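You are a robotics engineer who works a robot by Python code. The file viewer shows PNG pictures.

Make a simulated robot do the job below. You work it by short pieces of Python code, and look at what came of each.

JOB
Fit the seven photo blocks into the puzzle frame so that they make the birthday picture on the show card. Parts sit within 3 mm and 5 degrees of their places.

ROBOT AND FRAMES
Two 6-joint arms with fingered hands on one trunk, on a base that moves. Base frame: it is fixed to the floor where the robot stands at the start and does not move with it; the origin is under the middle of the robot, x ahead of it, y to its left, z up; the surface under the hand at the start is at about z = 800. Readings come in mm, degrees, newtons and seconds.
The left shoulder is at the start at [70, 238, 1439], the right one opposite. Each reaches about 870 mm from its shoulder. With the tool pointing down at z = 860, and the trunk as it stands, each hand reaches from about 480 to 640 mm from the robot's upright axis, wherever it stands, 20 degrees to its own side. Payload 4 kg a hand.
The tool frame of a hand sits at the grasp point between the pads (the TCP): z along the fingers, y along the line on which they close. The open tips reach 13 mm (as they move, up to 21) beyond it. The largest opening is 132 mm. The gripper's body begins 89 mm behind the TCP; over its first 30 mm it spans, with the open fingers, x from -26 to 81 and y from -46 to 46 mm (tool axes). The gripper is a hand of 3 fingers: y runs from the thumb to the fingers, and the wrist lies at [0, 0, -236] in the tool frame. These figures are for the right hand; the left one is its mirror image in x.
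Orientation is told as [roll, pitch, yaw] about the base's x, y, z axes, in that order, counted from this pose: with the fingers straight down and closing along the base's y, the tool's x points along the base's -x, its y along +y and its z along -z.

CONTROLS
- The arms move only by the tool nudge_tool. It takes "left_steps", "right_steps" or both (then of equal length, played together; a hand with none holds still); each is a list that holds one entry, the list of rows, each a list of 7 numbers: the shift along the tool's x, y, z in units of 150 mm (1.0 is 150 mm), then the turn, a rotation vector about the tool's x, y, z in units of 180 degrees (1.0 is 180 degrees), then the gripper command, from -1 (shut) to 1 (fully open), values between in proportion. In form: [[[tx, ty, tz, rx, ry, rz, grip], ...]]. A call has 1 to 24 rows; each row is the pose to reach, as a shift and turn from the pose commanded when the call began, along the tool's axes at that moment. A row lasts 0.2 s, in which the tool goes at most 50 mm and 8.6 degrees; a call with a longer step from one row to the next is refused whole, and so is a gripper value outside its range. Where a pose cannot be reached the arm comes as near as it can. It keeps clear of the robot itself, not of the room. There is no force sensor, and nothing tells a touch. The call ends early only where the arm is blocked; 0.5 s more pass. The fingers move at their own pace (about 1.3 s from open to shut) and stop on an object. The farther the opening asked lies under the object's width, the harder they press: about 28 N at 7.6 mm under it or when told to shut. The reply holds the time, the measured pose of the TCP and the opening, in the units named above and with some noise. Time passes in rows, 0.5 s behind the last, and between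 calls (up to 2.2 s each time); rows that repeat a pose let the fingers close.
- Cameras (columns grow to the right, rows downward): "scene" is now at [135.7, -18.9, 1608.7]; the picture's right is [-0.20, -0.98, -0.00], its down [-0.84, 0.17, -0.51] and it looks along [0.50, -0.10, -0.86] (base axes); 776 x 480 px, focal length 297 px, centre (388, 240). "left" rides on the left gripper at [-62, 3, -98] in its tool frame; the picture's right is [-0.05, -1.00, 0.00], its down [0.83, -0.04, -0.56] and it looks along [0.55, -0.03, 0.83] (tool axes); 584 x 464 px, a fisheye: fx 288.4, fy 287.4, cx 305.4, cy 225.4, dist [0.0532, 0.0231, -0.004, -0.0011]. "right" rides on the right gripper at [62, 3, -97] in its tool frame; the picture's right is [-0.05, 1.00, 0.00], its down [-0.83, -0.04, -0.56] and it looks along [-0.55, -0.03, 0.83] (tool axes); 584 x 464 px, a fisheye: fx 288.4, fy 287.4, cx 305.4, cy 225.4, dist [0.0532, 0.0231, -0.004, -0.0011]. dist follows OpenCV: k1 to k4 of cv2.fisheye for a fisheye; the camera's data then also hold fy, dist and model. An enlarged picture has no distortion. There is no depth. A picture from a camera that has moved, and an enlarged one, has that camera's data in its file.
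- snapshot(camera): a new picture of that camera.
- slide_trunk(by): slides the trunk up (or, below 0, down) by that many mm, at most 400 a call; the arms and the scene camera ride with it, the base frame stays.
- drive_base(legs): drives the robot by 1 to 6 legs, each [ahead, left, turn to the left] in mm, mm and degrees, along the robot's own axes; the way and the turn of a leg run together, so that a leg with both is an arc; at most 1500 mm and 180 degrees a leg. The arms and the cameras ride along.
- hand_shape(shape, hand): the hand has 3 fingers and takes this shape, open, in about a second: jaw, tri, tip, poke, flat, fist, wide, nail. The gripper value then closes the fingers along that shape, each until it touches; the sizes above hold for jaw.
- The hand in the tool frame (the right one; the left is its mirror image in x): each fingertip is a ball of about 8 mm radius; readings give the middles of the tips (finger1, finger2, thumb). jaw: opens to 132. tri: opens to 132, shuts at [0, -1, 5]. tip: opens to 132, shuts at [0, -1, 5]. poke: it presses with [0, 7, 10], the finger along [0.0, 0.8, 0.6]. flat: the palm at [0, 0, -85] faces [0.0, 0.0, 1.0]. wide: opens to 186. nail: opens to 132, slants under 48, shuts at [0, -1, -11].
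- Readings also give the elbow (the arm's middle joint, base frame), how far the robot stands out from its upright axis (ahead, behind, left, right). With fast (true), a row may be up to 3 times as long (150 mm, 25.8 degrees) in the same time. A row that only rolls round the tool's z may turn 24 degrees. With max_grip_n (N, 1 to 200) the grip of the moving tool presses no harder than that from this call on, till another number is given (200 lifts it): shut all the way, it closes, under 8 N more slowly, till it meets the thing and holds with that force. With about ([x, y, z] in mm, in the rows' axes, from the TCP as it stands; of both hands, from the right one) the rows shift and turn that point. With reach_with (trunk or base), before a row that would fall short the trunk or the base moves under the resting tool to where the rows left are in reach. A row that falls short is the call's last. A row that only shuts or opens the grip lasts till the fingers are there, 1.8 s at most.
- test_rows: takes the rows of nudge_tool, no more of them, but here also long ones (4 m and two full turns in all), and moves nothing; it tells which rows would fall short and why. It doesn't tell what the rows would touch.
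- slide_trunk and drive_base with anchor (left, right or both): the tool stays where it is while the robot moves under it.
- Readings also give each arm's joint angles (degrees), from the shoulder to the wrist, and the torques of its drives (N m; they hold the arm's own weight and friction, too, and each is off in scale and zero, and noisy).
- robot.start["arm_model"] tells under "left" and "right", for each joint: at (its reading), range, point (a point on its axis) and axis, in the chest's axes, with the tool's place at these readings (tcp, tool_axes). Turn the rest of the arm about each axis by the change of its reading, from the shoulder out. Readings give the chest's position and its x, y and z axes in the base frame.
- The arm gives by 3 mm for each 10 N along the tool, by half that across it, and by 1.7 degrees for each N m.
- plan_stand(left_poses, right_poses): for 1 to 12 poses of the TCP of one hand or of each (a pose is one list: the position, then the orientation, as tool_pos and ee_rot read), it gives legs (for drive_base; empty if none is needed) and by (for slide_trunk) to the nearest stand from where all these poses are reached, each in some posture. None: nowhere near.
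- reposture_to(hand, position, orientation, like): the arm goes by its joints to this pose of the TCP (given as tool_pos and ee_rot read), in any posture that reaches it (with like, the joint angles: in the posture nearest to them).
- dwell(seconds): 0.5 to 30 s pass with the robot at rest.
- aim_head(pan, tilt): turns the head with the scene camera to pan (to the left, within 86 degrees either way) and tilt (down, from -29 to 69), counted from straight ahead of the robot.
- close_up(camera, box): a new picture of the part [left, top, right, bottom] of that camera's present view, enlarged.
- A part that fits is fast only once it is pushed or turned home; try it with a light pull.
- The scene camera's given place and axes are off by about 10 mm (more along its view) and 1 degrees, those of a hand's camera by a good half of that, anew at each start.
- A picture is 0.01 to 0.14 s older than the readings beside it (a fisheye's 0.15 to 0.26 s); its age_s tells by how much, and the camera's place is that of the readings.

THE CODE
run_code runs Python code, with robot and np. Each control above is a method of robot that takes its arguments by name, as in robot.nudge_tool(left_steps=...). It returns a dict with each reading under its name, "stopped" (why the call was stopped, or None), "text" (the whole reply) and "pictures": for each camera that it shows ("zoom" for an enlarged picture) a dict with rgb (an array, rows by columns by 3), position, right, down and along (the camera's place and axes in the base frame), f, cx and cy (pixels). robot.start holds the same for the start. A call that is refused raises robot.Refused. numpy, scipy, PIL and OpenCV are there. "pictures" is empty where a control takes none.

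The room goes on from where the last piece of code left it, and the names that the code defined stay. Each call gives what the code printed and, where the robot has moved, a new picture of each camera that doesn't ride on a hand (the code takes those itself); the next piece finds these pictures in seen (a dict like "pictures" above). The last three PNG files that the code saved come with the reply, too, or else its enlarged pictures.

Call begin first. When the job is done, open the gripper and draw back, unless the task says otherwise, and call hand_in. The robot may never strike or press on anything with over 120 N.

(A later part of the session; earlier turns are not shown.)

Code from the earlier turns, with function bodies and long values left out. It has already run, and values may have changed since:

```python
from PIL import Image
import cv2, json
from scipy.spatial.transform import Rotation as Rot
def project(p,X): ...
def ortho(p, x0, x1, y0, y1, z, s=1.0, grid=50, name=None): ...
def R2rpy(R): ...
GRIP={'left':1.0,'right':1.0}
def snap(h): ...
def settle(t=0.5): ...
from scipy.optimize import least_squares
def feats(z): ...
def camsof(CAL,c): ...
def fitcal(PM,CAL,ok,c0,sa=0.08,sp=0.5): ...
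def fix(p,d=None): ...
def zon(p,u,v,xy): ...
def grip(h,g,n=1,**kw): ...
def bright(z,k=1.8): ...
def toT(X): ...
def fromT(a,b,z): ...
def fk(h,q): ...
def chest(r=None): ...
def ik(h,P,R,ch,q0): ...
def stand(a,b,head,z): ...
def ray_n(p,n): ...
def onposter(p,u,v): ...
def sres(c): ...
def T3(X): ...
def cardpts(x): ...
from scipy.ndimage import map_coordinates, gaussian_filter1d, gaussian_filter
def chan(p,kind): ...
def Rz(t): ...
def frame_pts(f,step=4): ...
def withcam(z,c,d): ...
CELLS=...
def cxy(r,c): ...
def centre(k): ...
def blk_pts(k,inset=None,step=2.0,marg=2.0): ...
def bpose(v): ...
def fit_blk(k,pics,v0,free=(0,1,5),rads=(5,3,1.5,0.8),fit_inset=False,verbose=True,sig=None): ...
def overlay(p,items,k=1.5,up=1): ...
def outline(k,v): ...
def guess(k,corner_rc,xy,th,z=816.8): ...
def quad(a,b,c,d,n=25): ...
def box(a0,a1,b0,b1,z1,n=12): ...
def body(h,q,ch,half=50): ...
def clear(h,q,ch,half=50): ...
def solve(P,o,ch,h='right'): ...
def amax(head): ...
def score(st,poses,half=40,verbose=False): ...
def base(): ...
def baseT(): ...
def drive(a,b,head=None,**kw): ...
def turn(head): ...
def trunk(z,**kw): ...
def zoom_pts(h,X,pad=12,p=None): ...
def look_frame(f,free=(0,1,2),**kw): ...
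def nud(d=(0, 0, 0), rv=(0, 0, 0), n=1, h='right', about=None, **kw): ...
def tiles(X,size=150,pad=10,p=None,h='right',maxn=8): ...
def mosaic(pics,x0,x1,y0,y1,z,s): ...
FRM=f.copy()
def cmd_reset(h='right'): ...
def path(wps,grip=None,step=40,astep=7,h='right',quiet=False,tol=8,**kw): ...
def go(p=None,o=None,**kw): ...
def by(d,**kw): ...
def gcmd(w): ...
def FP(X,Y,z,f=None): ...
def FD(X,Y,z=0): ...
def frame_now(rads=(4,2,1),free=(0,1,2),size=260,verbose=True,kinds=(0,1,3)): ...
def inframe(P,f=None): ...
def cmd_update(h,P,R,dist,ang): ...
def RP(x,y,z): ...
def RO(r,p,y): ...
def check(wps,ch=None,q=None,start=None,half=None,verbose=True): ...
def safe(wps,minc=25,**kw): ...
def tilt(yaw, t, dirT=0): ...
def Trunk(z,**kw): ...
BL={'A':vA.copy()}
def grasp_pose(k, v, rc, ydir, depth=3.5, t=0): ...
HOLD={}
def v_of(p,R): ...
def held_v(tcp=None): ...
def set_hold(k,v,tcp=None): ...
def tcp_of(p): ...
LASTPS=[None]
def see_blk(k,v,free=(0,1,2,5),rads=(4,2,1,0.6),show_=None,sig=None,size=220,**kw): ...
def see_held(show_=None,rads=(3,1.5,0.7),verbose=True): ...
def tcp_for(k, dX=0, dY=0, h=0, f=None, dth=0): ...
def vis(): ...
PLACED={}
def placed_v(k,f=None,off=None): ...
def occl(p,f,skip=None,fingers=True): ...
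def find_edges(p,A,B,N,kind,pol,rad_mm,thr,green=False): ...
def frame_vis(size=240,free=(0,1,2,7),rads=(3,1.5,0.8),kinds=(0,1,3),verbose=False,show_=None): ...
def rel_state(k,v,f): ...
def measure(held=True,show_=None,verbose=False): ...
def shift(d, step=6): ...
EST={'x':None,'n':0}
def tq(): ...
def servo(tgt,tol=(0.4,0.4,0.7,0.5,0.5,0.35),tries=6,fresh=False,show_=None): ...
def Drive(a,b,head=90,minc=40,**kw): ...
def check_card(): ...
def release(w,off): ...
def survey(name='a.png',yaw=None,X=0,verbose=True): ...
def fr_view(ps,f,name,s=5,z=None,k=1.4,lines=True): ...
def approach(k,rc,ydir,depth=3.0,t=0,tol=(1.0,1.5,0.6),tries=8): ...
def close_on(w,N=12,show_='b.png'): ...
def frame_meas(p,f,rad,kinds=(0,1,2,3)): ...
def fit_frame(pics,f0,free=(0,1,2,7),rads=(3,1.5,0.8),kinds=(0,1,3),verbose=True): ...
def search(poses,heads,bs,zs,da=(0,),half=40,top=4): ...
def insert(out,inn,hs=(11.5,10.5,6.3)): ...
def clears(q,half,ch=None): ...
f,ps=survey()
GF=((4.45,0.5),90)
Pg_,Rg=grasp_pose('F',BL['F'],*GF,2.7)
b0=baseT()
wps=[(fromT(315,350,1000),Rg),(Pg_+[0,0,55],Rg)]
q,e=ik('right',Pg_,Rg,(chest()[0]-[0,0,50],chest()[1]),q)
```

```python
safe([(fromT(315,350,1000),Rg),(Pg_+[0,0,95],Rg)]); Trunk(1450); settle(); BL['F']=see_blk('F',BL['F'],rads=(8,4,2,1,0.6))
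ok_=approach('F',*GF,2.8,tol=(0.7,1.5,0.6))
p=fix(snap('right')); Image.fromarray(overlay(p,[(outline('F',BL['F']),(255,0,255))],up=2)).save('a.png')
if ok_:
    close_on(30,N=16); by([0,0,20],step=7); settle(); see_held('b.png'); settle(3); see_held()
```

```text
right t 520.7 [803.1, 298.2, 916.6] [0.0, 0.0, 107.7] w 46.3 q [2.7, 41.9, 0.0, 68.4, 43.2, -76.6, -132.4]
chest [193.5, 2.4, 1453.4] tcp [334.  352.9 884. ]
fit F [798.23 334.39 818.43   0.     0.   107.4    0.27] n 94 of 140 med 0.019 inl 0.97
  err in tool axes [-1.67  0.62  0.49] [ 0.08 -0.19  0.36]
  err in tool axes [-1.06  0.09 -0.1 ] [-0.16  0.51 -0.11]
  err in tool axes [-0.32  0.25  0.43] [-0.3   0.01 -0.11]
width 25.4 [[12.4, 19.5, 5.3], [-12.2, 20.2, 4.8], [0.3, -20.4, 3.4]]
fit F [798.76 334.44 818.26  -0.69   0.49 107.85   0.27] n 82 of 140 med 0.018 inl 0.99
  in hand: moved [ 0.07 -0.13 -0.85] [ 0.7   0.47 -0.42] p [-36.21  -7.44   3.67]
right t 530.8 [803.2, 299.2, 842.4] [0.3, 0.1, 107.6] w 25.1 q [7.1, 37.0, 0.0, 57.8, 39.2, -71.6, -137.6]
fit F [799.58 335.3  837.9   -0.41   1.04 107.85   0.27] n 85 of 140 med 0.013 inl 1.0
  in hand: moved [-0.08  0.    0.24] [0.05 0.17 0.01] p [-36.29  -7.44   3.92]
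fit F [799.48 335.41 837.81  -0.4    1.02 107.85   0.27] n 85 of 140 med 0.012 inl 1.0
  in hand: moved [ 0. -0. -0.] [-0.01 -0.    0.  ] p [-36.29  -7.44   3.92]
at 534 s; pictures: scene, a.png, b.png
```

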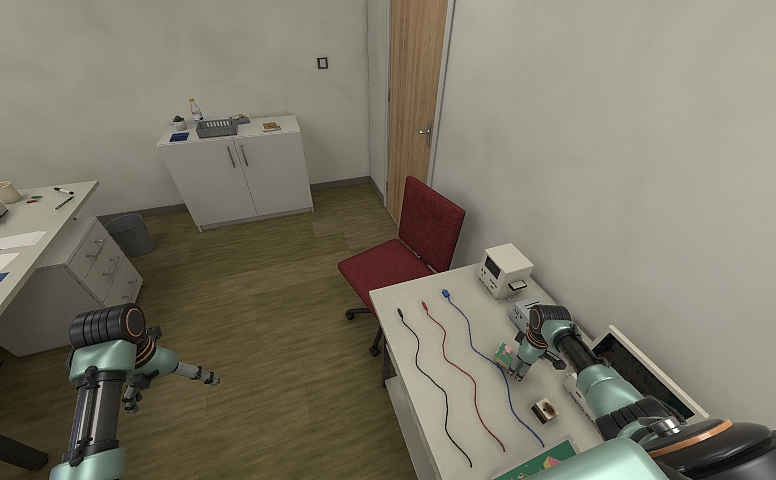

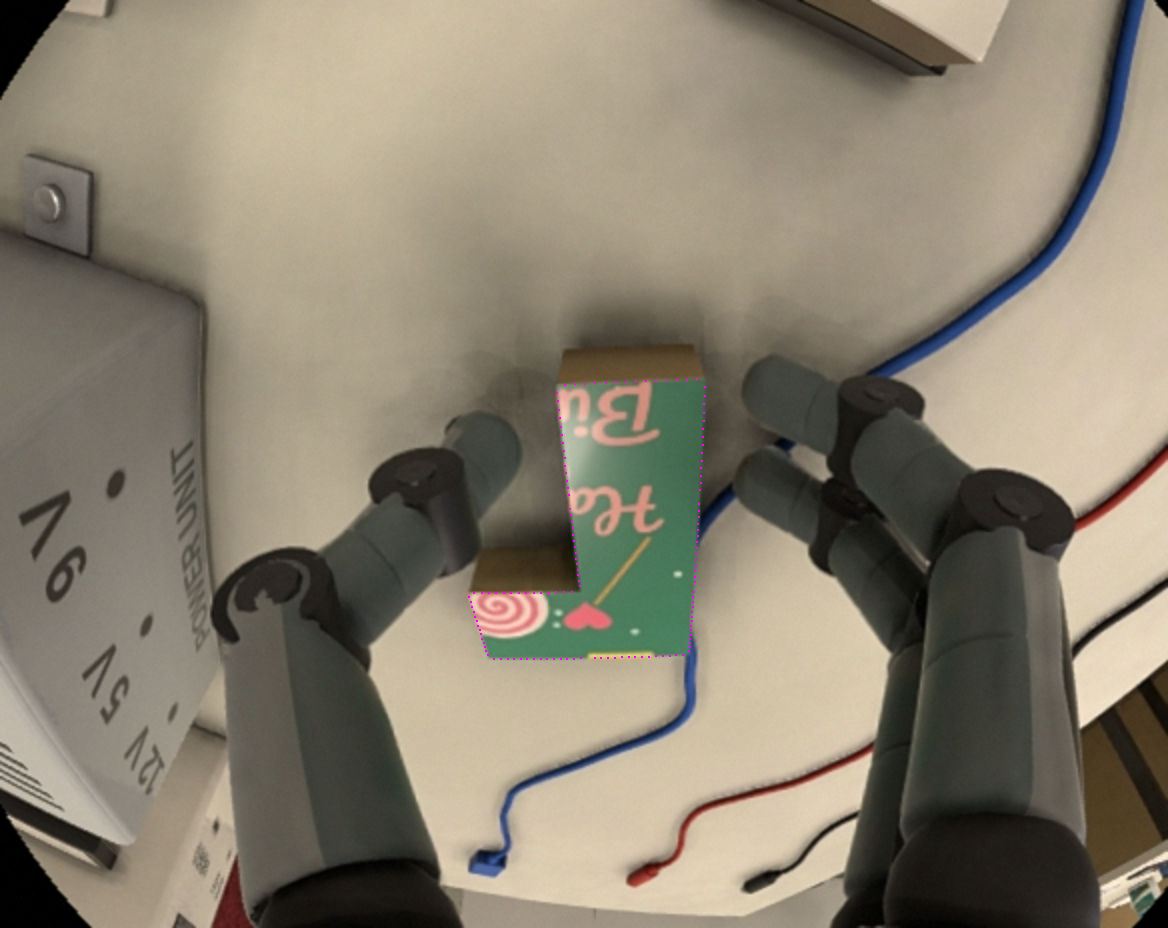

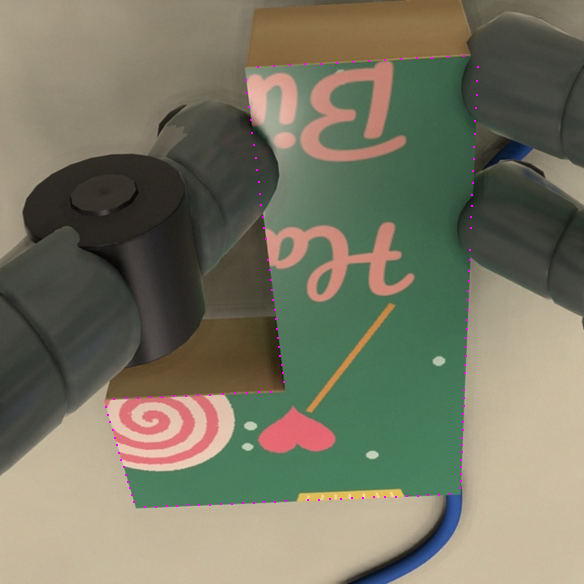

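```python
Trunk(1488); safe([(fromT(315,350,1000),None),(fromT(300,360,1075),[0,0,40]),(fromT(305,370,1090),[0,0,-7])])
Drive(-240,-300); Drive(-240,-640)
safe([(fromT(150,-220,1000),None),(fromT(110,-200,930),None)]); settle(); see_held()
f,ps=frame_vis(rads=(5,2,1),verbose=True); FRM[:3]=f[:3]
safe([tcp_for('F',-1.9,3,h=40)]); check([tcp_for('F',0,0,h=3)])
servo([-1.9,3,22],tol=(0.6,1,1,0.5,0.5,0.4),fresh=True,show_='a.png')
```

```text
chest [194.2, 3.8, 1481.7] tcp [332.3 353.6 875. ]
right t 540.7 [776.9, 319.8, 1090.1] [0.3, -0.1, -7.2] w 25.1 q [-2.0, 63.1, 0.0, 96.7, 62.8, -90.7, 3.0]
base [-239.2 -298.3   90. ] tcp [ 278.9  114.  1091. ] chest z 1481.5
base [-242.6 -636.1   90. ] tcp [ 279.6 -222.3 1091. ] chest z 1481.5
right t 548.5 [498.4, -213.3, 931.3] [0.1, -0.3, -5.6] w 25.1 q [3.1, 18.3, 0.0, 89.9, 18.1, -92.7, -3.0]
fit F [ 534.67 -223.78  927.23   -0.42    1.18   -5.35    0.27] n 85 of 140 med 0.013 inl 0.96
  in hand: moved [-0.18 -0.11  0.4 ] [ 0.04  0.57 -0.05] p [-36.46  -7.55   4.32]
frame [ 522.28 -220.78   -7.01  819.3 ] n 137 med 0.036 inl 1.0 sd [0.04 0.05 0.04 0.08]
right t 550.2 [482.1, -167.7, 873.8] [0.9, -1.4, -7.4] w 25.1 q [12.1, 10.4, 0.0, 70.1, 8.9, -81.5, -4.5]
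  to [  88.9 -159.   835. ] q [ 15  10   0  58   8 -73  -6] err 0 clear ('card', 108) arm low 1019
  start [-0.99  4.19 40.86 -0.32 -2.18 -0.54]
  at [-1.22  3.73 19.92  0.65  2.04  0.48] tq [ 9.62  3.61  6.27 -0.03 -0.05]
  at [-1.59  3.48 21.62 -0.37 -1.19 -0.42] tq [ 9.98  2.81  6.13  0.02 -0.07]
  at [-0.83  3.27 21.08 -0.51 -1.5  -0.48] tq [ 9.74  2.49  6.26 -0.04 -0.1 ]
  at [-1.42  3.35 22.21 -0.06 -1.13 -0.  ] tq [ 9.61  3.38  6.23  0.01 -0.1 ]
  at [-1.37  3.4  22.28 -0.08 -1.06  0.01] tq [10.37  2.39  5.83 -0.06  0.02]
  at [-2.92  3.6  21.88  0.33  2.24  0.42] tq [10.22  2.55  5.85 -0.03 -0.01]
at 557 s; pictures: scene, a.png
```

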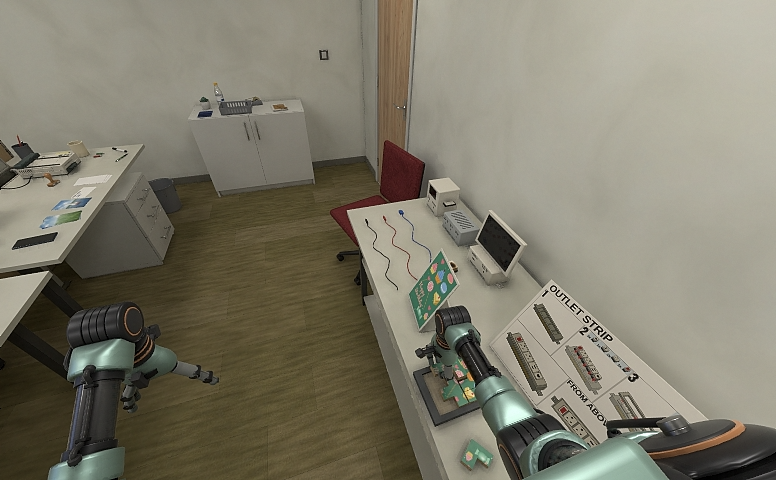

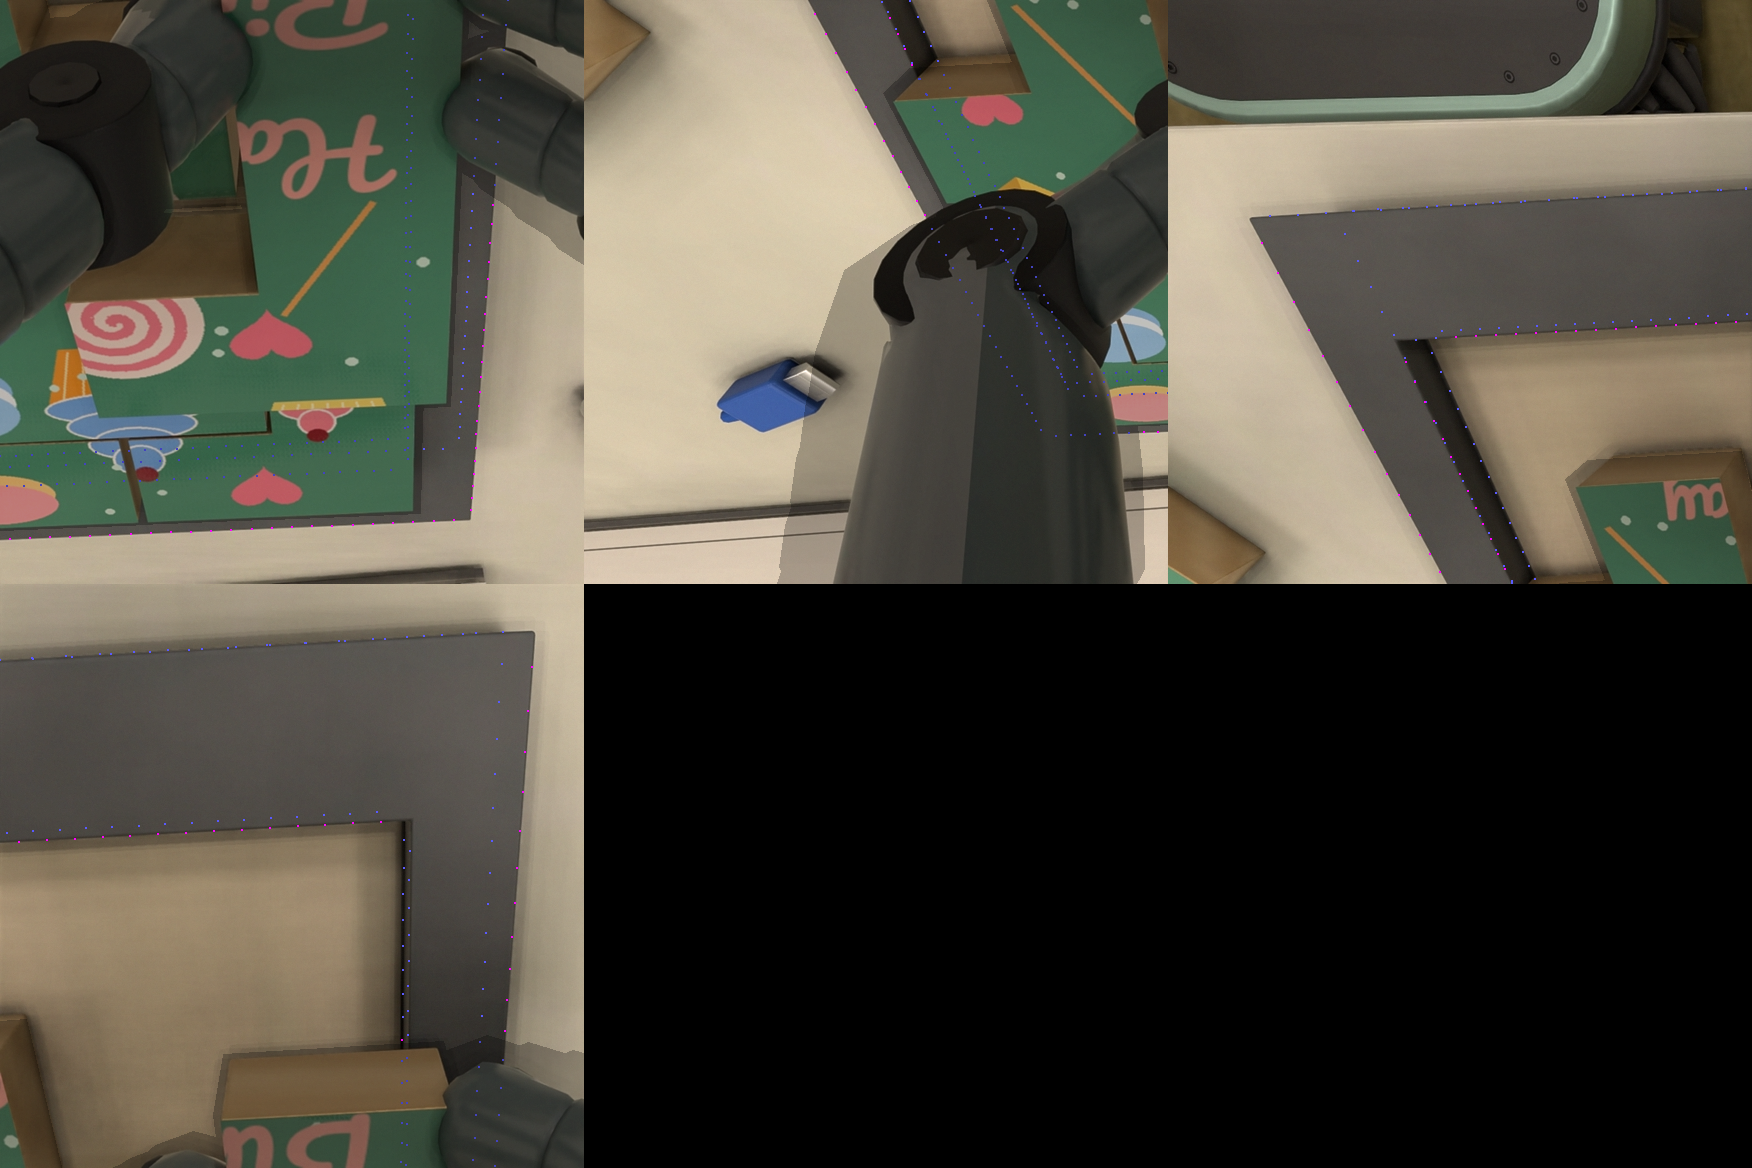

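```python
TEX={}
def tchan(p):
    if '_t' not in p:
        im=np.asarray(p['rgb']).astype(float); s=p['f']/750
        p['_t']=gaussian_filter(im[...,1]-im[...,0]+0.35*(im[...,1]-im[...,2]),max(1.0,2.2*s))
    return p['_t']
def tsample(ps,X):
    out=np.full(len(X),np.nan)
    for p in ps:
        uv=project(p,X); H,W=np.asarray(p['rgb']).shape[:2]; m=(uv[:,0]>6)&(uv[:,0]<W-6)&(uv[:,1]>6)&(uv[:,1]<H-6)&np.isnan(out)
        out[m]=map_coordinates(tchan(p),[uv[m,1]-.5,uv[m,0]-.5],order=1)
    return out
def learn_tex():
    k=HOLD['k']; v=see_held(); ps=LASTPS[0]; t,R=bpose(v); g=np.arange(-13.2,13.3,0.4)
    P=np.vstack([np.stack(np.broadcast_arrays(g[:,None],g[None,:],0.),-1).reshape(-1,3)+cxy(r+.5,c+.5)-centre(k) for r,c in CELLS[k]]); X=P@R.T+t
    vis_=np.ones(len(P),bool); sv=dict(PLACED); PLACED.clear()
    for p in ps:
        m=occl(p,FRM,skip=k); p['_mask']=None; uv=project(p,X); ins=(uv>=0).all(1)&(uv<m.shape[0]).all(1); vis_[ins]&=m[uv[ins,1].astype(int),uv[ins,0].astype(int)]==0
    PLACED.update(sv)
    ref=tsample(ps,X); gr=np.hypot(tsample(ps,X+R[:,0]*.3)-tsample(ps,X-R[:,0]*.3),tsample(ps,X+R[:,1]*.3)-tsample(ps,X-R[:,1]*.3))
    m=vis_&np.isfinite(ref)&(gr>4); TEX[k]=(P[m],ref[m]); HOLD['p0']=HOLD['p'].copy(); HOLD['R0']=HOLD['R'].copy(); print('texture points',m.sum(),P[m].min(0),P[m].max(0))
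def track_held(verbose=False,show_=None):
    k=HOLD['k']; ps=tiles(outline(k,held_v()),size=220,pad=18); LASTPS[0]=ps; tcp=tcp_of(ps[0]); v0=held_v(tcp); P,ref=TEX[k]
    def res(y):
        t,R=bpose(v0+y[:6]); r=(tsample(ps,P@R.T+t)*(1+y[6])+y[7]-ref); return np.nan_to_num(r)
    s=least_squares(res,np.zeros(8),loss='soft_l1',f_scale=3,diff_step=None,x_scale=[.1,.1,.1,.2,.2,.1,.05,2],jac=lambda y:np.stack([(res(y+d)-res(y-d))/(2*d.sum()) for d in np.diag([.05,.05,.05,.1,.1,.1,.01,.5])],1),max_nfev=25)
    v=v0+s.x[:6]; set_hold(k,v,tcp); mad=np.median(abs(s.fun)); dr=np.degrees(Rot.from_matrix(HOLD['R']@HOLD['R0'].T).as_rotvec()); dp=HOLD['p']-HOLD['p0']
    if verbose or mad>4 or abs(dr).max()>0.6 or abs(dp).max()>0.6: print('    in hand',dp.round(2),dr.round(2),'mad',mad.round(1))
    if show_: Image.fromarray(np.hstack([overlay(p,[(outline(k,v),(255,0,255))]) for p in ps])).save(show_)
    return v
def measure(held=True,show_=None,verbose=False):
    settle(); k=HOLD['k']
    track_held(verbose=verbose) if k in TEX else see_held(verbose=verbose)
    f,ps=frame_vis(show_=show_,verbose=verbose); FRM[:3]=0.5*FRM[:3]+0.5*f[:3]
    return rel_state(k,held_v(tcp_of(ps[0])),f)
by([0,0,30]); safe([(fromT(130,-215,940),None)]); settle(); see_held(); learn_tex()
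for i in range(2): track_held(True)
safe([tcp_for('F',-1.9,3,h=40)]); settle(); track_held(True,'b.png')
servo([-1.9,3,22],tol=(0.6,1,1,0.5,0.5,0.4),fresh=True)
```

```text
right t 557.8 [479.8, -167.9, 886.1] [1.0, 0.9, -6.9] w 24.9 q [11.5, 11.7, 0.0, 73.0, 12.4, -83.6, -5.3]
right t 558.7 [516.9, -231.7, 938.9] [1.2, 0.8, -6.8] w 24.9 q [-0.3, 23.7, 0.0, 93.1, 24.6, -91.3, -0.5]
fit F [ 551.03 -243.03  934.      0.36    2.36   -6.56    0.27] n 85 of 140 med 0.016 inl 0.98
  in hand: moved [-0.11  0.03  0.1 ] [0.07 0.05 0.05] p [-36.64  -7.56   4.41]
fit F [ 551.04 -243.03  933.99    0.36    2.35   -6.57    0.27] n 85 of 140 med 0.015 inl 0.98
  in hand: moved [-0.01 -0.    0.01] [ 0.   -0.01  0.01] p [-36.65  -7.56   4.42]
texture points 5658 [-50.7 -35.7   0. ] [35.7 19.5  0. ]
    in hand [-0. -0.  0.] [ 0.  0. -0.] mad 0.2
    in hand [0. 0. 0.] [ 0.  0. -0.] mad 0.2
right t 560.4 [479.9, -169.0, 872.0] [0.4, -1.3, -7.2] w 24.9 q [12.2, 10.2, 0.0, 70.1, 8.7, -81.8, -4.8]
    in hand [-0.09  0.    0.08] [0.01 0.06 0.02] mad 0.6
  start [-3.14  3.   39.96 -0.19  0.2   0.  ]
  at [-0.58  4.61 20.77  0.13  0.15 -0.14] tq [ 9.65  2.6   5.75  0.01 -0.1 ]
  at [-0.8   3.03 21.06  0.19  0.13 -0.06] tq [10.11  2.46  5.84 -0.04 -0.06]
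  at [-1.05  3.11 22.22 -0.01 -0.32 -0.09] tq [ 9.65  2.88  6.25 -0.03 -0.11]
  at [-1.82  2.35 22.73 -0.03 -0.42  0.01] tq [ 9.78  2.34  6.1  -0.03 -0.15]
at 566 s; pictures: scene, b.png
```

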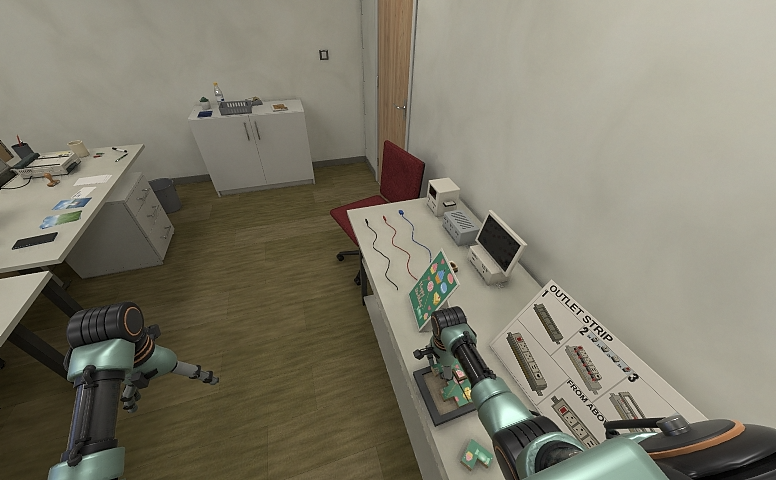

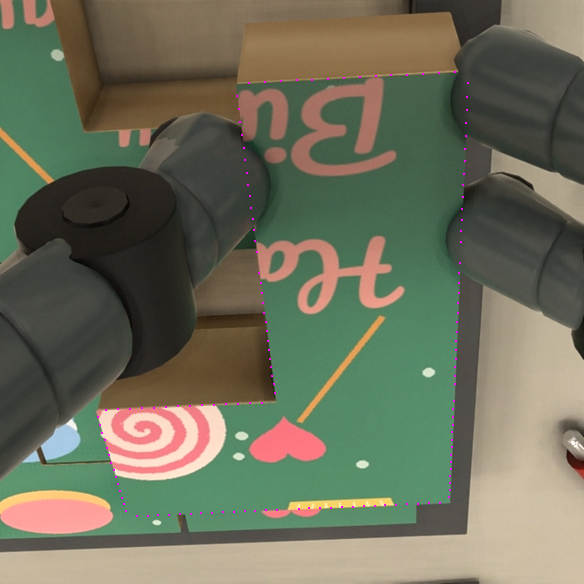

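```python
servo([-1.8,2.8,16],tol=(1.5,1.5,1.2,0.8,0.8,0.6),tries=1)
ok_=abs(EST['m'][3:5]).max()<1.2 and insert((-1.8,2.8),(-1.8,-0.25)); print(ok_)
p=fix(snap('right')); Image.fromarray(overlay(p,[],up=2)).save('a.png')
```

```text
in hand [-0.07 -0.44  0.44] [-0.81  0.3   0.05] mad 0.6
  at [-2.57  1.86 16.22  1.05  0.3  -0.01] tq [ 9.44  3.14  5.92 -0.03 -0.16]
    in hand [-0.07 -0.42  0.4 ] [-0.81  0.3   0.05] mad 0.6
  at [-2.16  2.75 12.12  0.65 -0.06 -0.08] tq [10.08  2.38  5.84  0.   -0.1 ]
    in hand [-0.05 -0.41  0.4 ] [-0.81  0.31  0.04] mad 0.6
  at [-1.85  2.31 11.69  0.2   0.03  0.08] tq [ 9.31  3.19  5.81 -0.02 -0.1 ]
    in hand [-0.07 -0.38  0.38] [-0.8   0.27 -0.  ] mad 0.7
  at [-1.44 -0.35  9.94  0.08  0.1   0.  ] tq [10.13  2.87  6.03 -0.01 -0.12]
    in hand [-0.09 -0.44  0.5 ] [-0.83  0.36  0.04] mad 0.7
  at [-1.58 -0.38  5.7   0.15  0.16 -0.  ] tq [ 9.34  2.11  5.93 -0.02 -0.08]
True
at 571 s; pictures: scene, a.png
```

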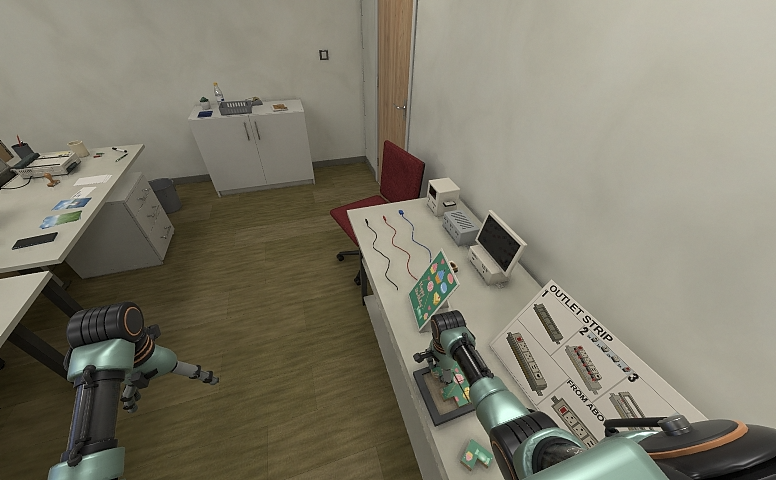

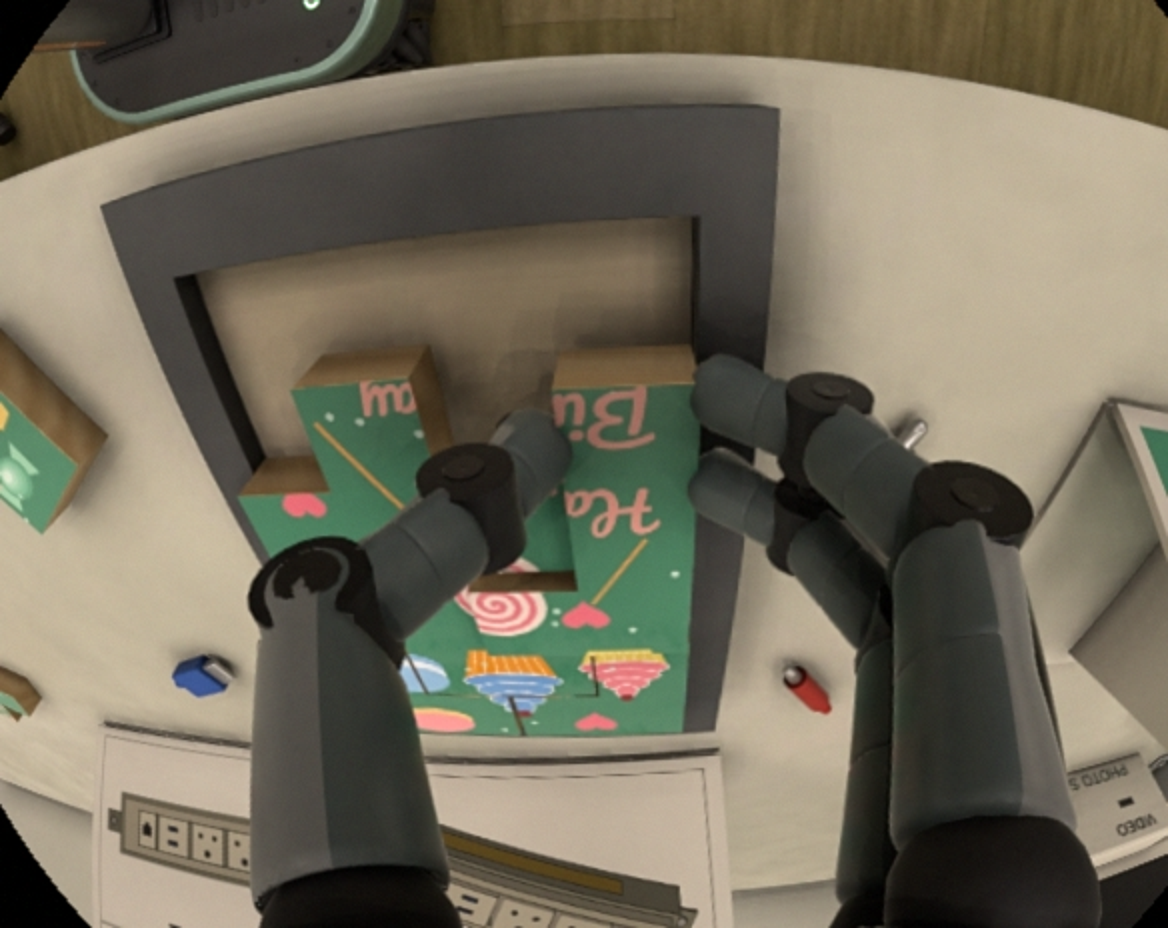

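```python
HOLD['p0']=HOLD['p'].copy(); HOLD['R0']=HOLD['R'].copy()
servo([0.7,0.65,3.6],tol=(0.55,0.5,0.9,0.8,0.8,0.4),tries=4)
release(39,EST['m'][[0,1,5]]); by([0,0,30],step=10)
f,ps=survey()
```

```text
at [ 0.39 -0.04  2.91  0.14  0.25 -0.05] tq [10.1   3.23  6.02 -0.04 -0.12]
  at [ 0.27 -0.12  3.53  0.11  0.19 -0.01] tq [ 9.92  2.52  5.61  0.   -0.11]
  at [ 0.94  0.8   2.98 -0.04  0.17 -0.07] tq [ 9.66  2.46  6.01 -0.06 -0.12]
open 38.1
right t 577.0 [483.9, -171.8, 864.6] [0.1, -1.7, -7.2] w 38.5 q [12.4, 10.3, 0.0, 68.4, 8.5, -80.8, -5.0]
frame [ 522.12 -221.18   -7.04  819.31] n 213 med 0.038 inl 0.97 sd [0.05 0.03 0.02 0.06]
   D [   3.69 -963.57  808.88    0.17]
   C [0.6  0.85 0.73 0.04]
   E [ 0.39 -0.61  0.72 -0.29]
   G [-3.47 -0.55  0.52  0.62]
   F [0.32 0.6  0.58 0.16]
at 582 s; pictures: scene, a.png
```

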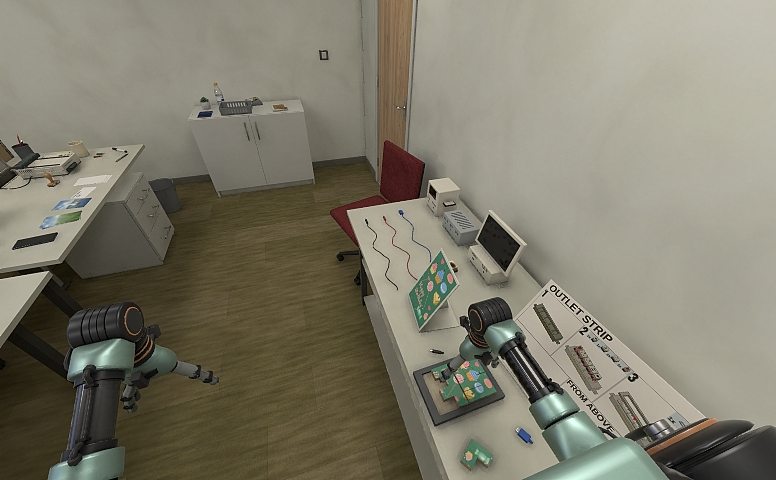

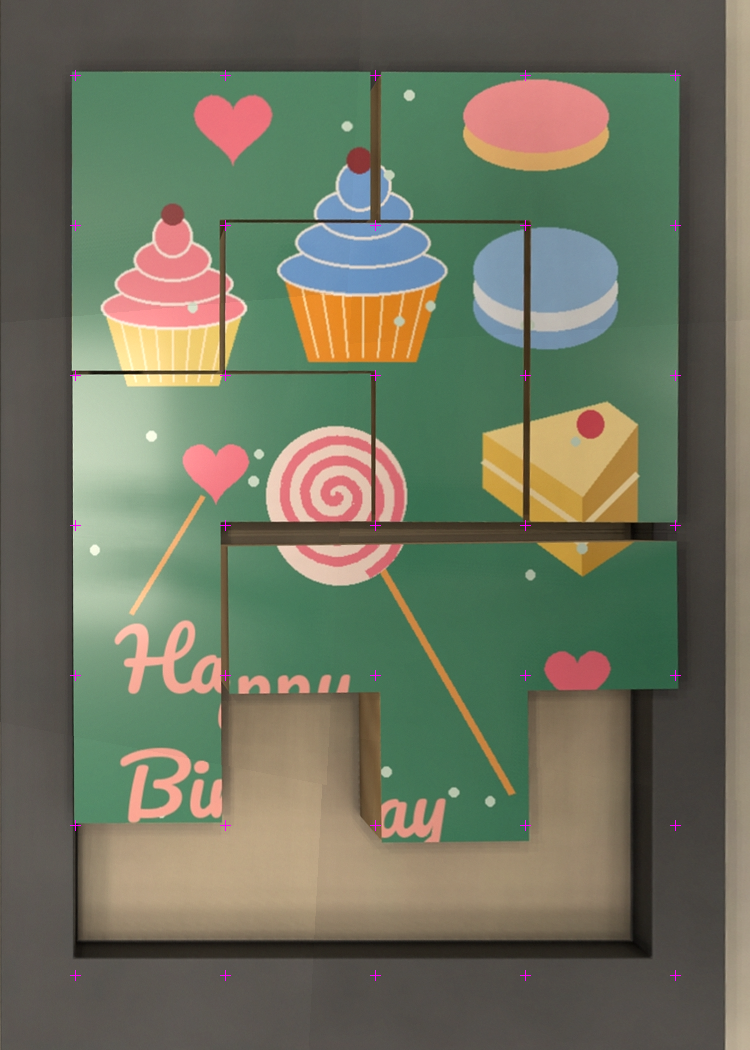

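```python
PLACED['D']=np.array([0.35,0.16,0.3])
def survey(name='a.png',X=0,Y=-15,verbose=True):
    grip('right',1) if GRIP['right']<0.9 else None
    safe([(FP(X,Y,935),[0,0,FRM[2]-90])],quiet=True); settle()
    f,ps=frame_vis(size=130,verbose=verbose,rads=(5,3,1.5,0.8)); FRM[:3]=f[:3]
    for k in PLACED:
        for p in ps: occl(p,f,skip=k)
        try:
            v=fit_blk(k,ps,placed_v(k,f)+[0,0,0.6,0,0,0],free=(0,1,2,5),rads=(2.5,1.2,0.6),verbose=False,sig=(1,1,0.5,0.5)); s=rel_state(k,v,f); print('  ',k,s[[0,1,2,5]].round(2))
            if abs(s[[0,1,5]]-PLACED[k]).max()<4: PLACED[k]=s[[0,1,5]]
        except Exception as ex: print(k,'no fit',ex)
    fr_view(ps,f,name); return f,ps
grip('right',gcmd(74)); safe([(fromT(150,-230,915),[0,0,-24])])
Drive(-240,-880)
safe([(fromT(255,-570,915),[0,0,-24])]); settle()
p=fix(snap('right')); ortho(p,560,720,-760,-560,817.5,4,20,'a.png')
BL['B']=see_blk('B',guess('B',(6,0),(628,-626),-24,817.5),rads=(8,4,2,1,0.6),show_='b.png')
GB=((5.5,1.0),90); Pg_,Rg=grasp_pose('B',BL['B'],*GB,2.7); print(T3(Pg_),R2rpy(Rg))
w,e,q=check([(Pg_+[0,0,45],Rg),(Pg_,Rg)]); print(clears(q,45))
```

```text
right t 586.8 [535.0, -250.2, 915.6] [0.1, -0.1, -23.8] w 75.1 q [-2.0, 25.5, 0.0, 89.7, 25.4, -87.4, 15.1]
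base [-238.4 -883.4   90. ] tcp [ 152.5 -478.8  915. ] chest z 1481.9
right t 590.6 [587.7, -600.3, 914.3] [0.1, -0.1, -23.9] w 75.2 q [-21.1, 48.8, 0.0, 92.5, 48.1, -70.4, 17.3]
fit B [ 633.13 -666.95  817.29    0.      0.    -26.17    0.27] n 89 of 112 med 0.033 inl 0.99
[ 302.4 -619.8  821. ] [  0.           0.         -26.17339263]
  to [ 302.4 -619.8  866. ] q [-25  49   0  81  53 -59   9] err 0 clear ('strip', 50) arm low 1051
  to [ 302.4 -619.8  821. ] q [-18  41   0  69  48 -58   2] err 0 clear ('poster', 31) arm low 1006
{'poster': 31, 'strip': 57}
at 591 s; pictures: scene, a.png, b.png
```

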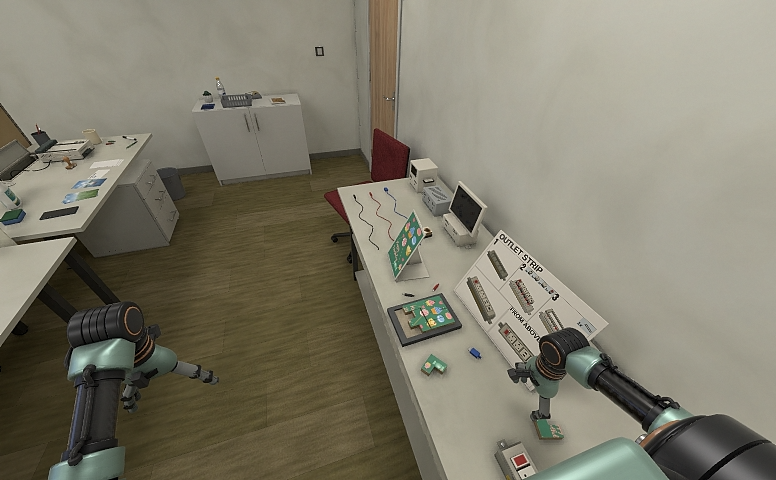

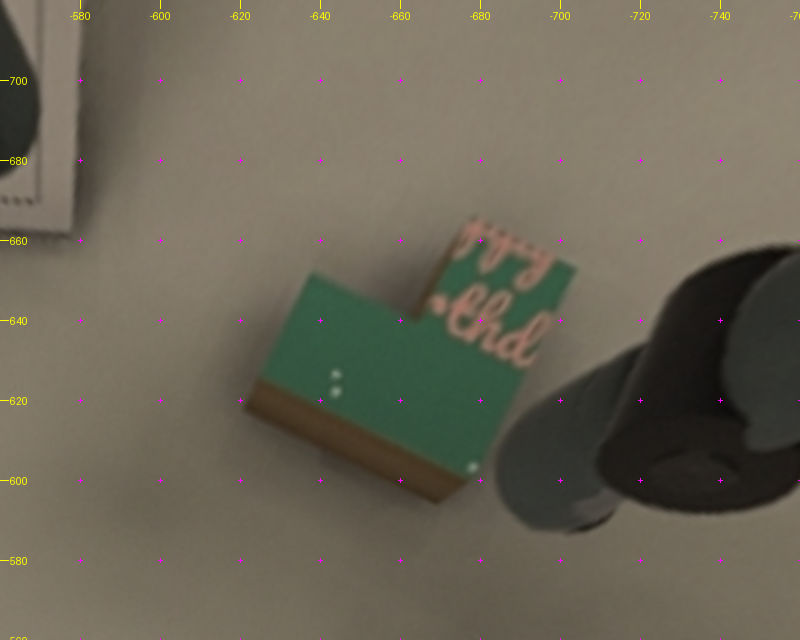

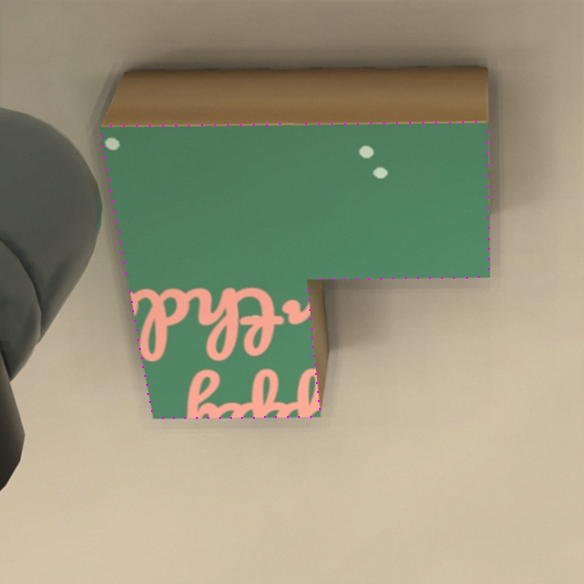

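```python
safe([(Pg_+[0,0,45],Rg)]); settle(); BL['B']=see_blk('B',BL['B'])
ok_=approach('B',*GB,2.7,tol=(0.55,1.5,0.6))
if ok_:
    close_on(60,N=14); by([0,0,30],step=10); settle(); see_held('b.png')
    safe([(fromT(280,-600,915),None),(fromT(150,-480,925),[0,0,-7])]); settle(); learn_tex(); track_held(True)
```

```text
right t 592.2 [626.3, -661.1, 864.6] [-0.2, 0.2, -26.4] w 75.2 q [-26.0, 49.5, 0.0, 81.4, 53.5, -58.7, 9.9]
fit B [ 634.03 -665.75  816.83    0.      0.    -26.2     0.27] n 88 of 112 med 0.022 inl 0.99
  err in tool axes [-1.06 -0.89 -1.39] [ 0.07 -0.19  0.2 ]
  err in tool axes [ 0.04 -0.05 -0.64] [-0.26 -0.03 -0.29]
  err in tool axes [ 0.5  -0.32  0.73] [0.08 0.31 0.24]
  err in tool axes [-0.19 -0.42  0.56] [-0.16 -0.12  0.21]
width 53.9 [[12.4, 35.2, 4.8], [-11.7, 34.4, 5.3], [0.0, -36.2, 4.4]]
fit B [ 634.43 -664.99  819.55   -0.11    0.29  -26.33    0.27] n 73 of 112 med 0.014 inl 0.97
  in hand: moved [ 0.08  0.4  -0.24] [0.11 0.29 0.13] p [-10.15  -4.99   4.28]
right t 601.9 [626.5, -655.8, 851.9] [0.2, 0.1, -26.5] w 53.9 q [-23.0, 46.5, 0.0, 78.0, 51.3, -58.8, 7.5]
fit B [ 633.19 -664.68  847.62   -0.1     0.58  -26.39    0.27] n 72 of 112 med 0.018 inl 0.96
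  in hand: moved [-0.09 -0.05  0.23] [0.   0.3  0.03] p [-10.24  -5.04   4.5 ]
right t 604.3 [495.5, -496.6, 927.3] [0.1, 0.0, -6.9] w 54.3 q [-2.9, 26.4, 0.0, 92.8, 26.3, -89.3, -0.7]
fit B [ 506.84 -502.43  923.5    -0.07    0.5    -6.92    0.27] n 70 of 112 med 0.017 inl 0.97
  in hand: moved [-0.2  -0.05  0.22] [-0.   -0.01  0.03] p [-10.44  -5.09   4.72]
texture points 3047 [-23.2 -23.2   0. ] [33.2 19.2  0. ]
    in hand [-0.01  0.    0.01] [-0.   -0.01  0.  ] mad 0.2
at 605 s; pictures: scene, b.png
```

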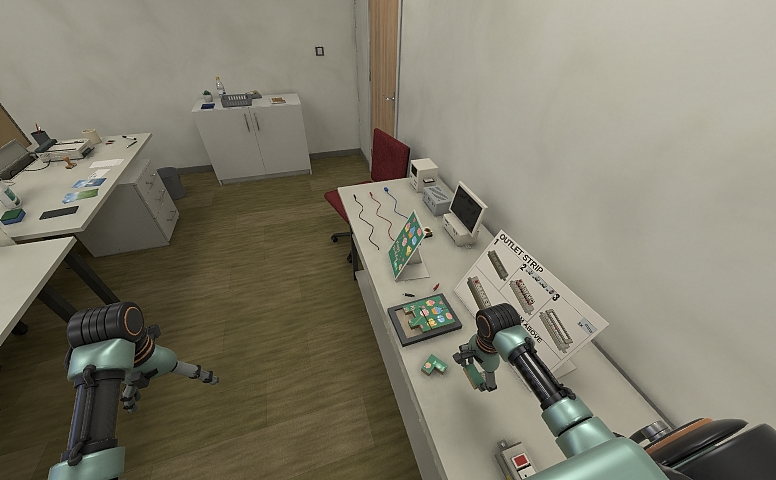

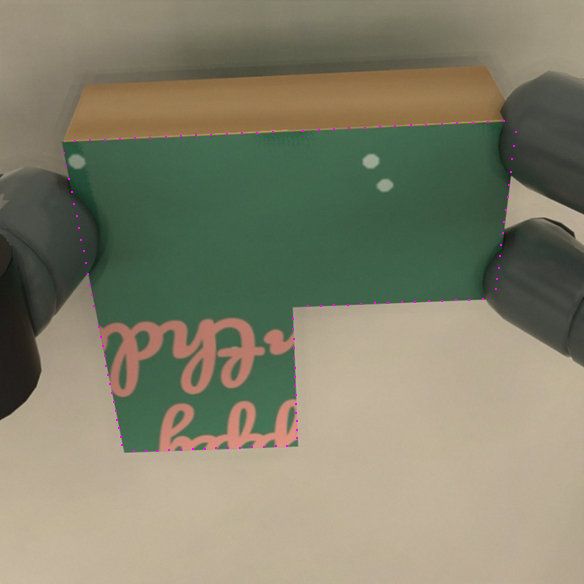

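```python
Drive(-240,-640); settle(); track_held(True)
f,ps=frame_vis(rads=(5,2,1),verbose=True); FRM[:3]=f[:3]
safe([tcp_for('B',-39,-30.6,h=35)])
servo([-39,-30.6,21],tol=(1.5,1.5,1.5,0.7,0.7,0.5),fresh=True,tries=2)
servo([-37,-30.6,11],tol=(1.5,1.5,1.2,0.7,0.7,0.5),tries=2)
for x in (-32,-29.8,-28.6):
    servo([x,-30.6,11],tol=(0.5,1.5,1.5,0.9,0.9,0.6),tries=1 if x<-29 else 2)
p=fix(snap('right')); Image.fromarray(overlay(p,[],up=2)).save('a.png')
```

```text
base [-236.6 -635.9   89.7] tcp [ 150.2 -233.4  927. ] chest z 1482.1
    in hand [ 0.05  0.03 -0.09] [-0.02 -0.   -0.01] mad 0.3
frame [ 520.31 -221.85   -6.98  818.05] n 103 med 0.025 inl 0.96 sd [0.06 0.05 0.05 0.09]
right t 609.1 [405.3, -208.9, 870.3] [0.2, -0.6, -7.0] w 54.3 q [2.6, 1.9, 0.0, 82.5, 1.2, -84.7, -2.0]
  start [-40.77 -33.04  35.53   0.15  -0.24  -0.09]
  at [-34.11 -30.18  20.87   0.18   0.22  -0.13] tq [ 7.15  0.34  6.32  0.01 -0.12]
  at [-41.71 -30.32  20.7    0.17   0.23  -0.15] tq [ 7.05  0.05  6.47 -0.01 -0.13]
  at [-38.4  -30.46  11.42  -0.13  -0.2    0.33] tq [ 7.87  0.62  6.31 -0.02 -0.15]
  at [-30.61 -31.57  10.23  -0.01   0.18  -0.15] tq [ 7.82  0.74  6.15 -0.06 -0.15]
  at [-31.06 -31.08  11.33   0.07   0.29  -0.15] tq [ 7.51  0.71  6.31  0.   -0.19]
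  at [-29.15 -31.09  11.56  -0.12   0.06  -0.19] tq [ 7.58  0.54  5.96 -0.09 -0.09]
  at [-29.19 -30.05  11.42  -0.13  -0.2   -0.16] tq [ 7.85  0.32  6.66  0.09 -0.1 ]
at 618 s; pictures: scene, a.png
```

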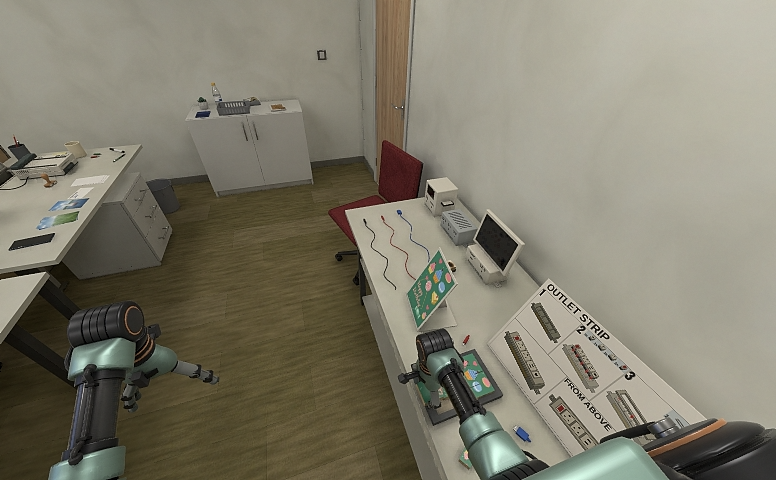

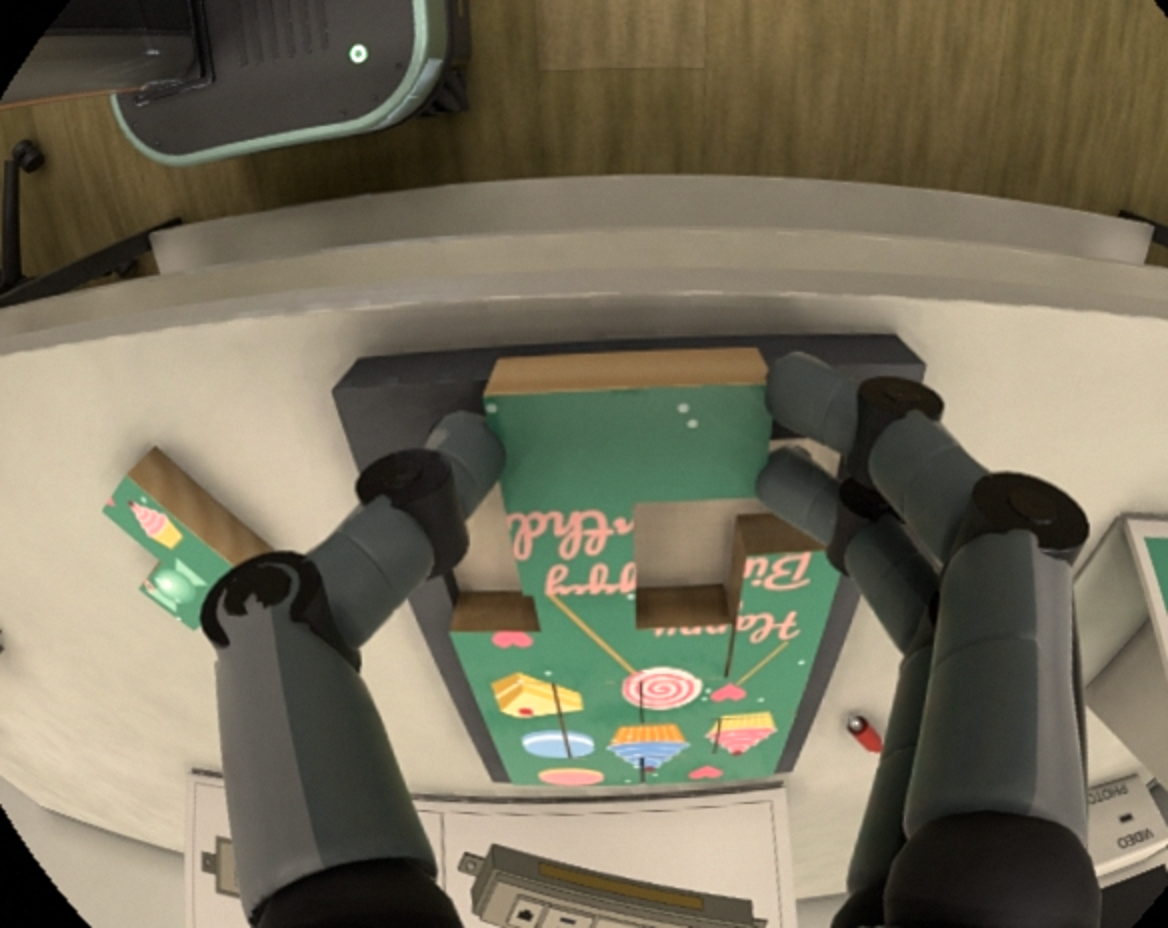

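```python
shift([-4,0,0,0,0,0]); shift([0,0,30,0,0,0],step=15); PLACED['G']=np.array([0.5,-0.55,0.3])
REF={}
def learn_ref(ps,f):
    g=np.arange(-13,13.1,0.6); P=[]
    for k in PLACED:
        t,R=bpose(placed_v(k,f))
        for r,c in CELLS[k]: P.append((np.stack(np.broadcast_arrays(g[:,None],g[None,:],0.),-1).reshape(-1,3)+cxy(r+.5,c+.5)-centre(k))@R.T+t+[0,0,0.65])
    X=np.vstack(P); m=free_of_hand(ps,X)
    ref=tsample(ps,X); gr=np.hypot(tsample(ps,X+[.3,0,0])-tsample(ps,X-[.3,0,0]),tsample(ps,X+[0,.3,0])-tsample(ps,X-[0,.3,0]))
    m&=np.isfinite(ref)&(gr>4); L=(X[m]-[f[0],f[1],f[8]])@Rz(f[2]); REF.update(P=L,ref=ref[m]); print('reference points',m.sum(),L.min(0).round(),L.max(0).round())
def free_of_hand(ps,X):
    ok=np.ones(len(X),bool); sv=dict(PLACED); PLACED.clear()
    try:
        for p in ps:
            old=p.get('_mask'); m=cv2.dilate(occl(p,FRM),np.ones((13,13),np.uint8)); p['_mask']=old; uv=np.nan_to_num(project(p,X),nan=-5); ins=(uv>=0).all(1)&(uv<m.shape[0]).all(1); ok[ins]&=m[uv[ins,1].astype(int),uv[ins,0].astype(int)]==0
    finally: PLACED.update(sv)
    return ok
def tex_frame(ps,f0):
    def W(y): return REF['P']@Rz(f0[2]+y[2]).T+[f0[0]+y[0],f0[1]+y[1],f0[8]+y[3]]
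    m=free_of_hand(ps,W(np.zeros(4)))&np.isfinite(tsample(ps,W(np.zeros(4)))); y=np.zeros(6)
    def res(y): return np.nan_to_num(tsample(ps,W(y)[m])*(1+y[4])+y[5]-REF['ref'][m])
    best=min(((np.mean(np.minimum(abs(res(np.array([a,b,0,0,0,0]))),20)),a,b) for a in np.arange(-3,3.1,1) for b in (-2,-1,0,1,2))); y[:2]=best[1:]
    s=least_squares(res,y,loss='soft_l1',f_scale=3,x_scale=[.1,.1,.1,.1,.05,2],jac=lambda y:np.stack([(res(y+d)-res(y-d))/(2*d.sum()) for d in np.diag([.05,.05,.05,.05,.01,.5])],1),max_nfev=25)
    f=f0.copy(); f[:3]+=s.x[:3]; f[7:]+=s.x[3]; return f,m.sum(),np.median(abs(s.fun))
def measure(held=True,show_=None,verbose=False):
    settle(); k=HOLD['k']; track_held(verbose=verbose)
    ps=tiles(frame_pts(FRM)[0],size=200); ft,n,mad=tex_frame(ps,FRM); hv=held_v(tcp_of(ps[0])); st=rel_state(k,hv,ft)
    for p in ps: occl(p,ft)
    try: fe=fit_frame(ps,ft,rads=(0.8,0.6),verbose=False); se=rel_state(k,hv,fe); print('    edges minus print',(se-st)[[0,1,2,5]].round(2),'n',n,'mad',mad.round(1))
    except RuntimeError: print('    print only, n',n,'mad',mad.round(1))
    if n<300 or mad>9: raise RuntimeError('reference unsure')
    FRM[:3]=0.5*FRM[:3]+0.5*ft[:3]; EST['ps']=ps; return st
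def survey_held(X,Y,yaw=0,name='a.png'):
    safe([(FP(X,Y,930),[0,0,FRM[2]+yaw])],quiet=True); settle()
    f,ps=frame_vis(size=130,verbose=True,rads=(5,3,1.5,0.8)); FRM[:3]=f[:3]
    for k in ('F','G','B'):
        if k not in PLACED: continue
        for p in ps: occl(p,f,skip=k)
        v=fit_blk(k,ps,placed_v(k,f)+[0,0,0.6,0,0,0],free=(0,1,2,5),rads=(2.5,1.2,0.6),verbose=False,sig=(1,1,0.5,0.5)); s=rel_state(k,v,f); print('  ',k,s[[0,1,2,5]].round(2)); PLACED[k]=s[[0,1,5]]
    fr_view(ps,f,name); return f,ps
FRM[:3]=[521.8,-221.2,-7.04]
f,ps=survey_held(0,-55,-90); learn_ref(ps,f)
```

```text
frame [ 522.08 -221.65   -6.94  819.04] n 164 med 0.048 inl 0.98 sd [0.04 0.05 0.03 0.08]
   F [0.47 0.78 0.4  0.31]
   G [ 0.78 -0.41  0.68 -0.15]
reference points 5299 [-58. -57.  19.] [88. 54. 19.]
at 623 s; pictures: scene, a.png
```

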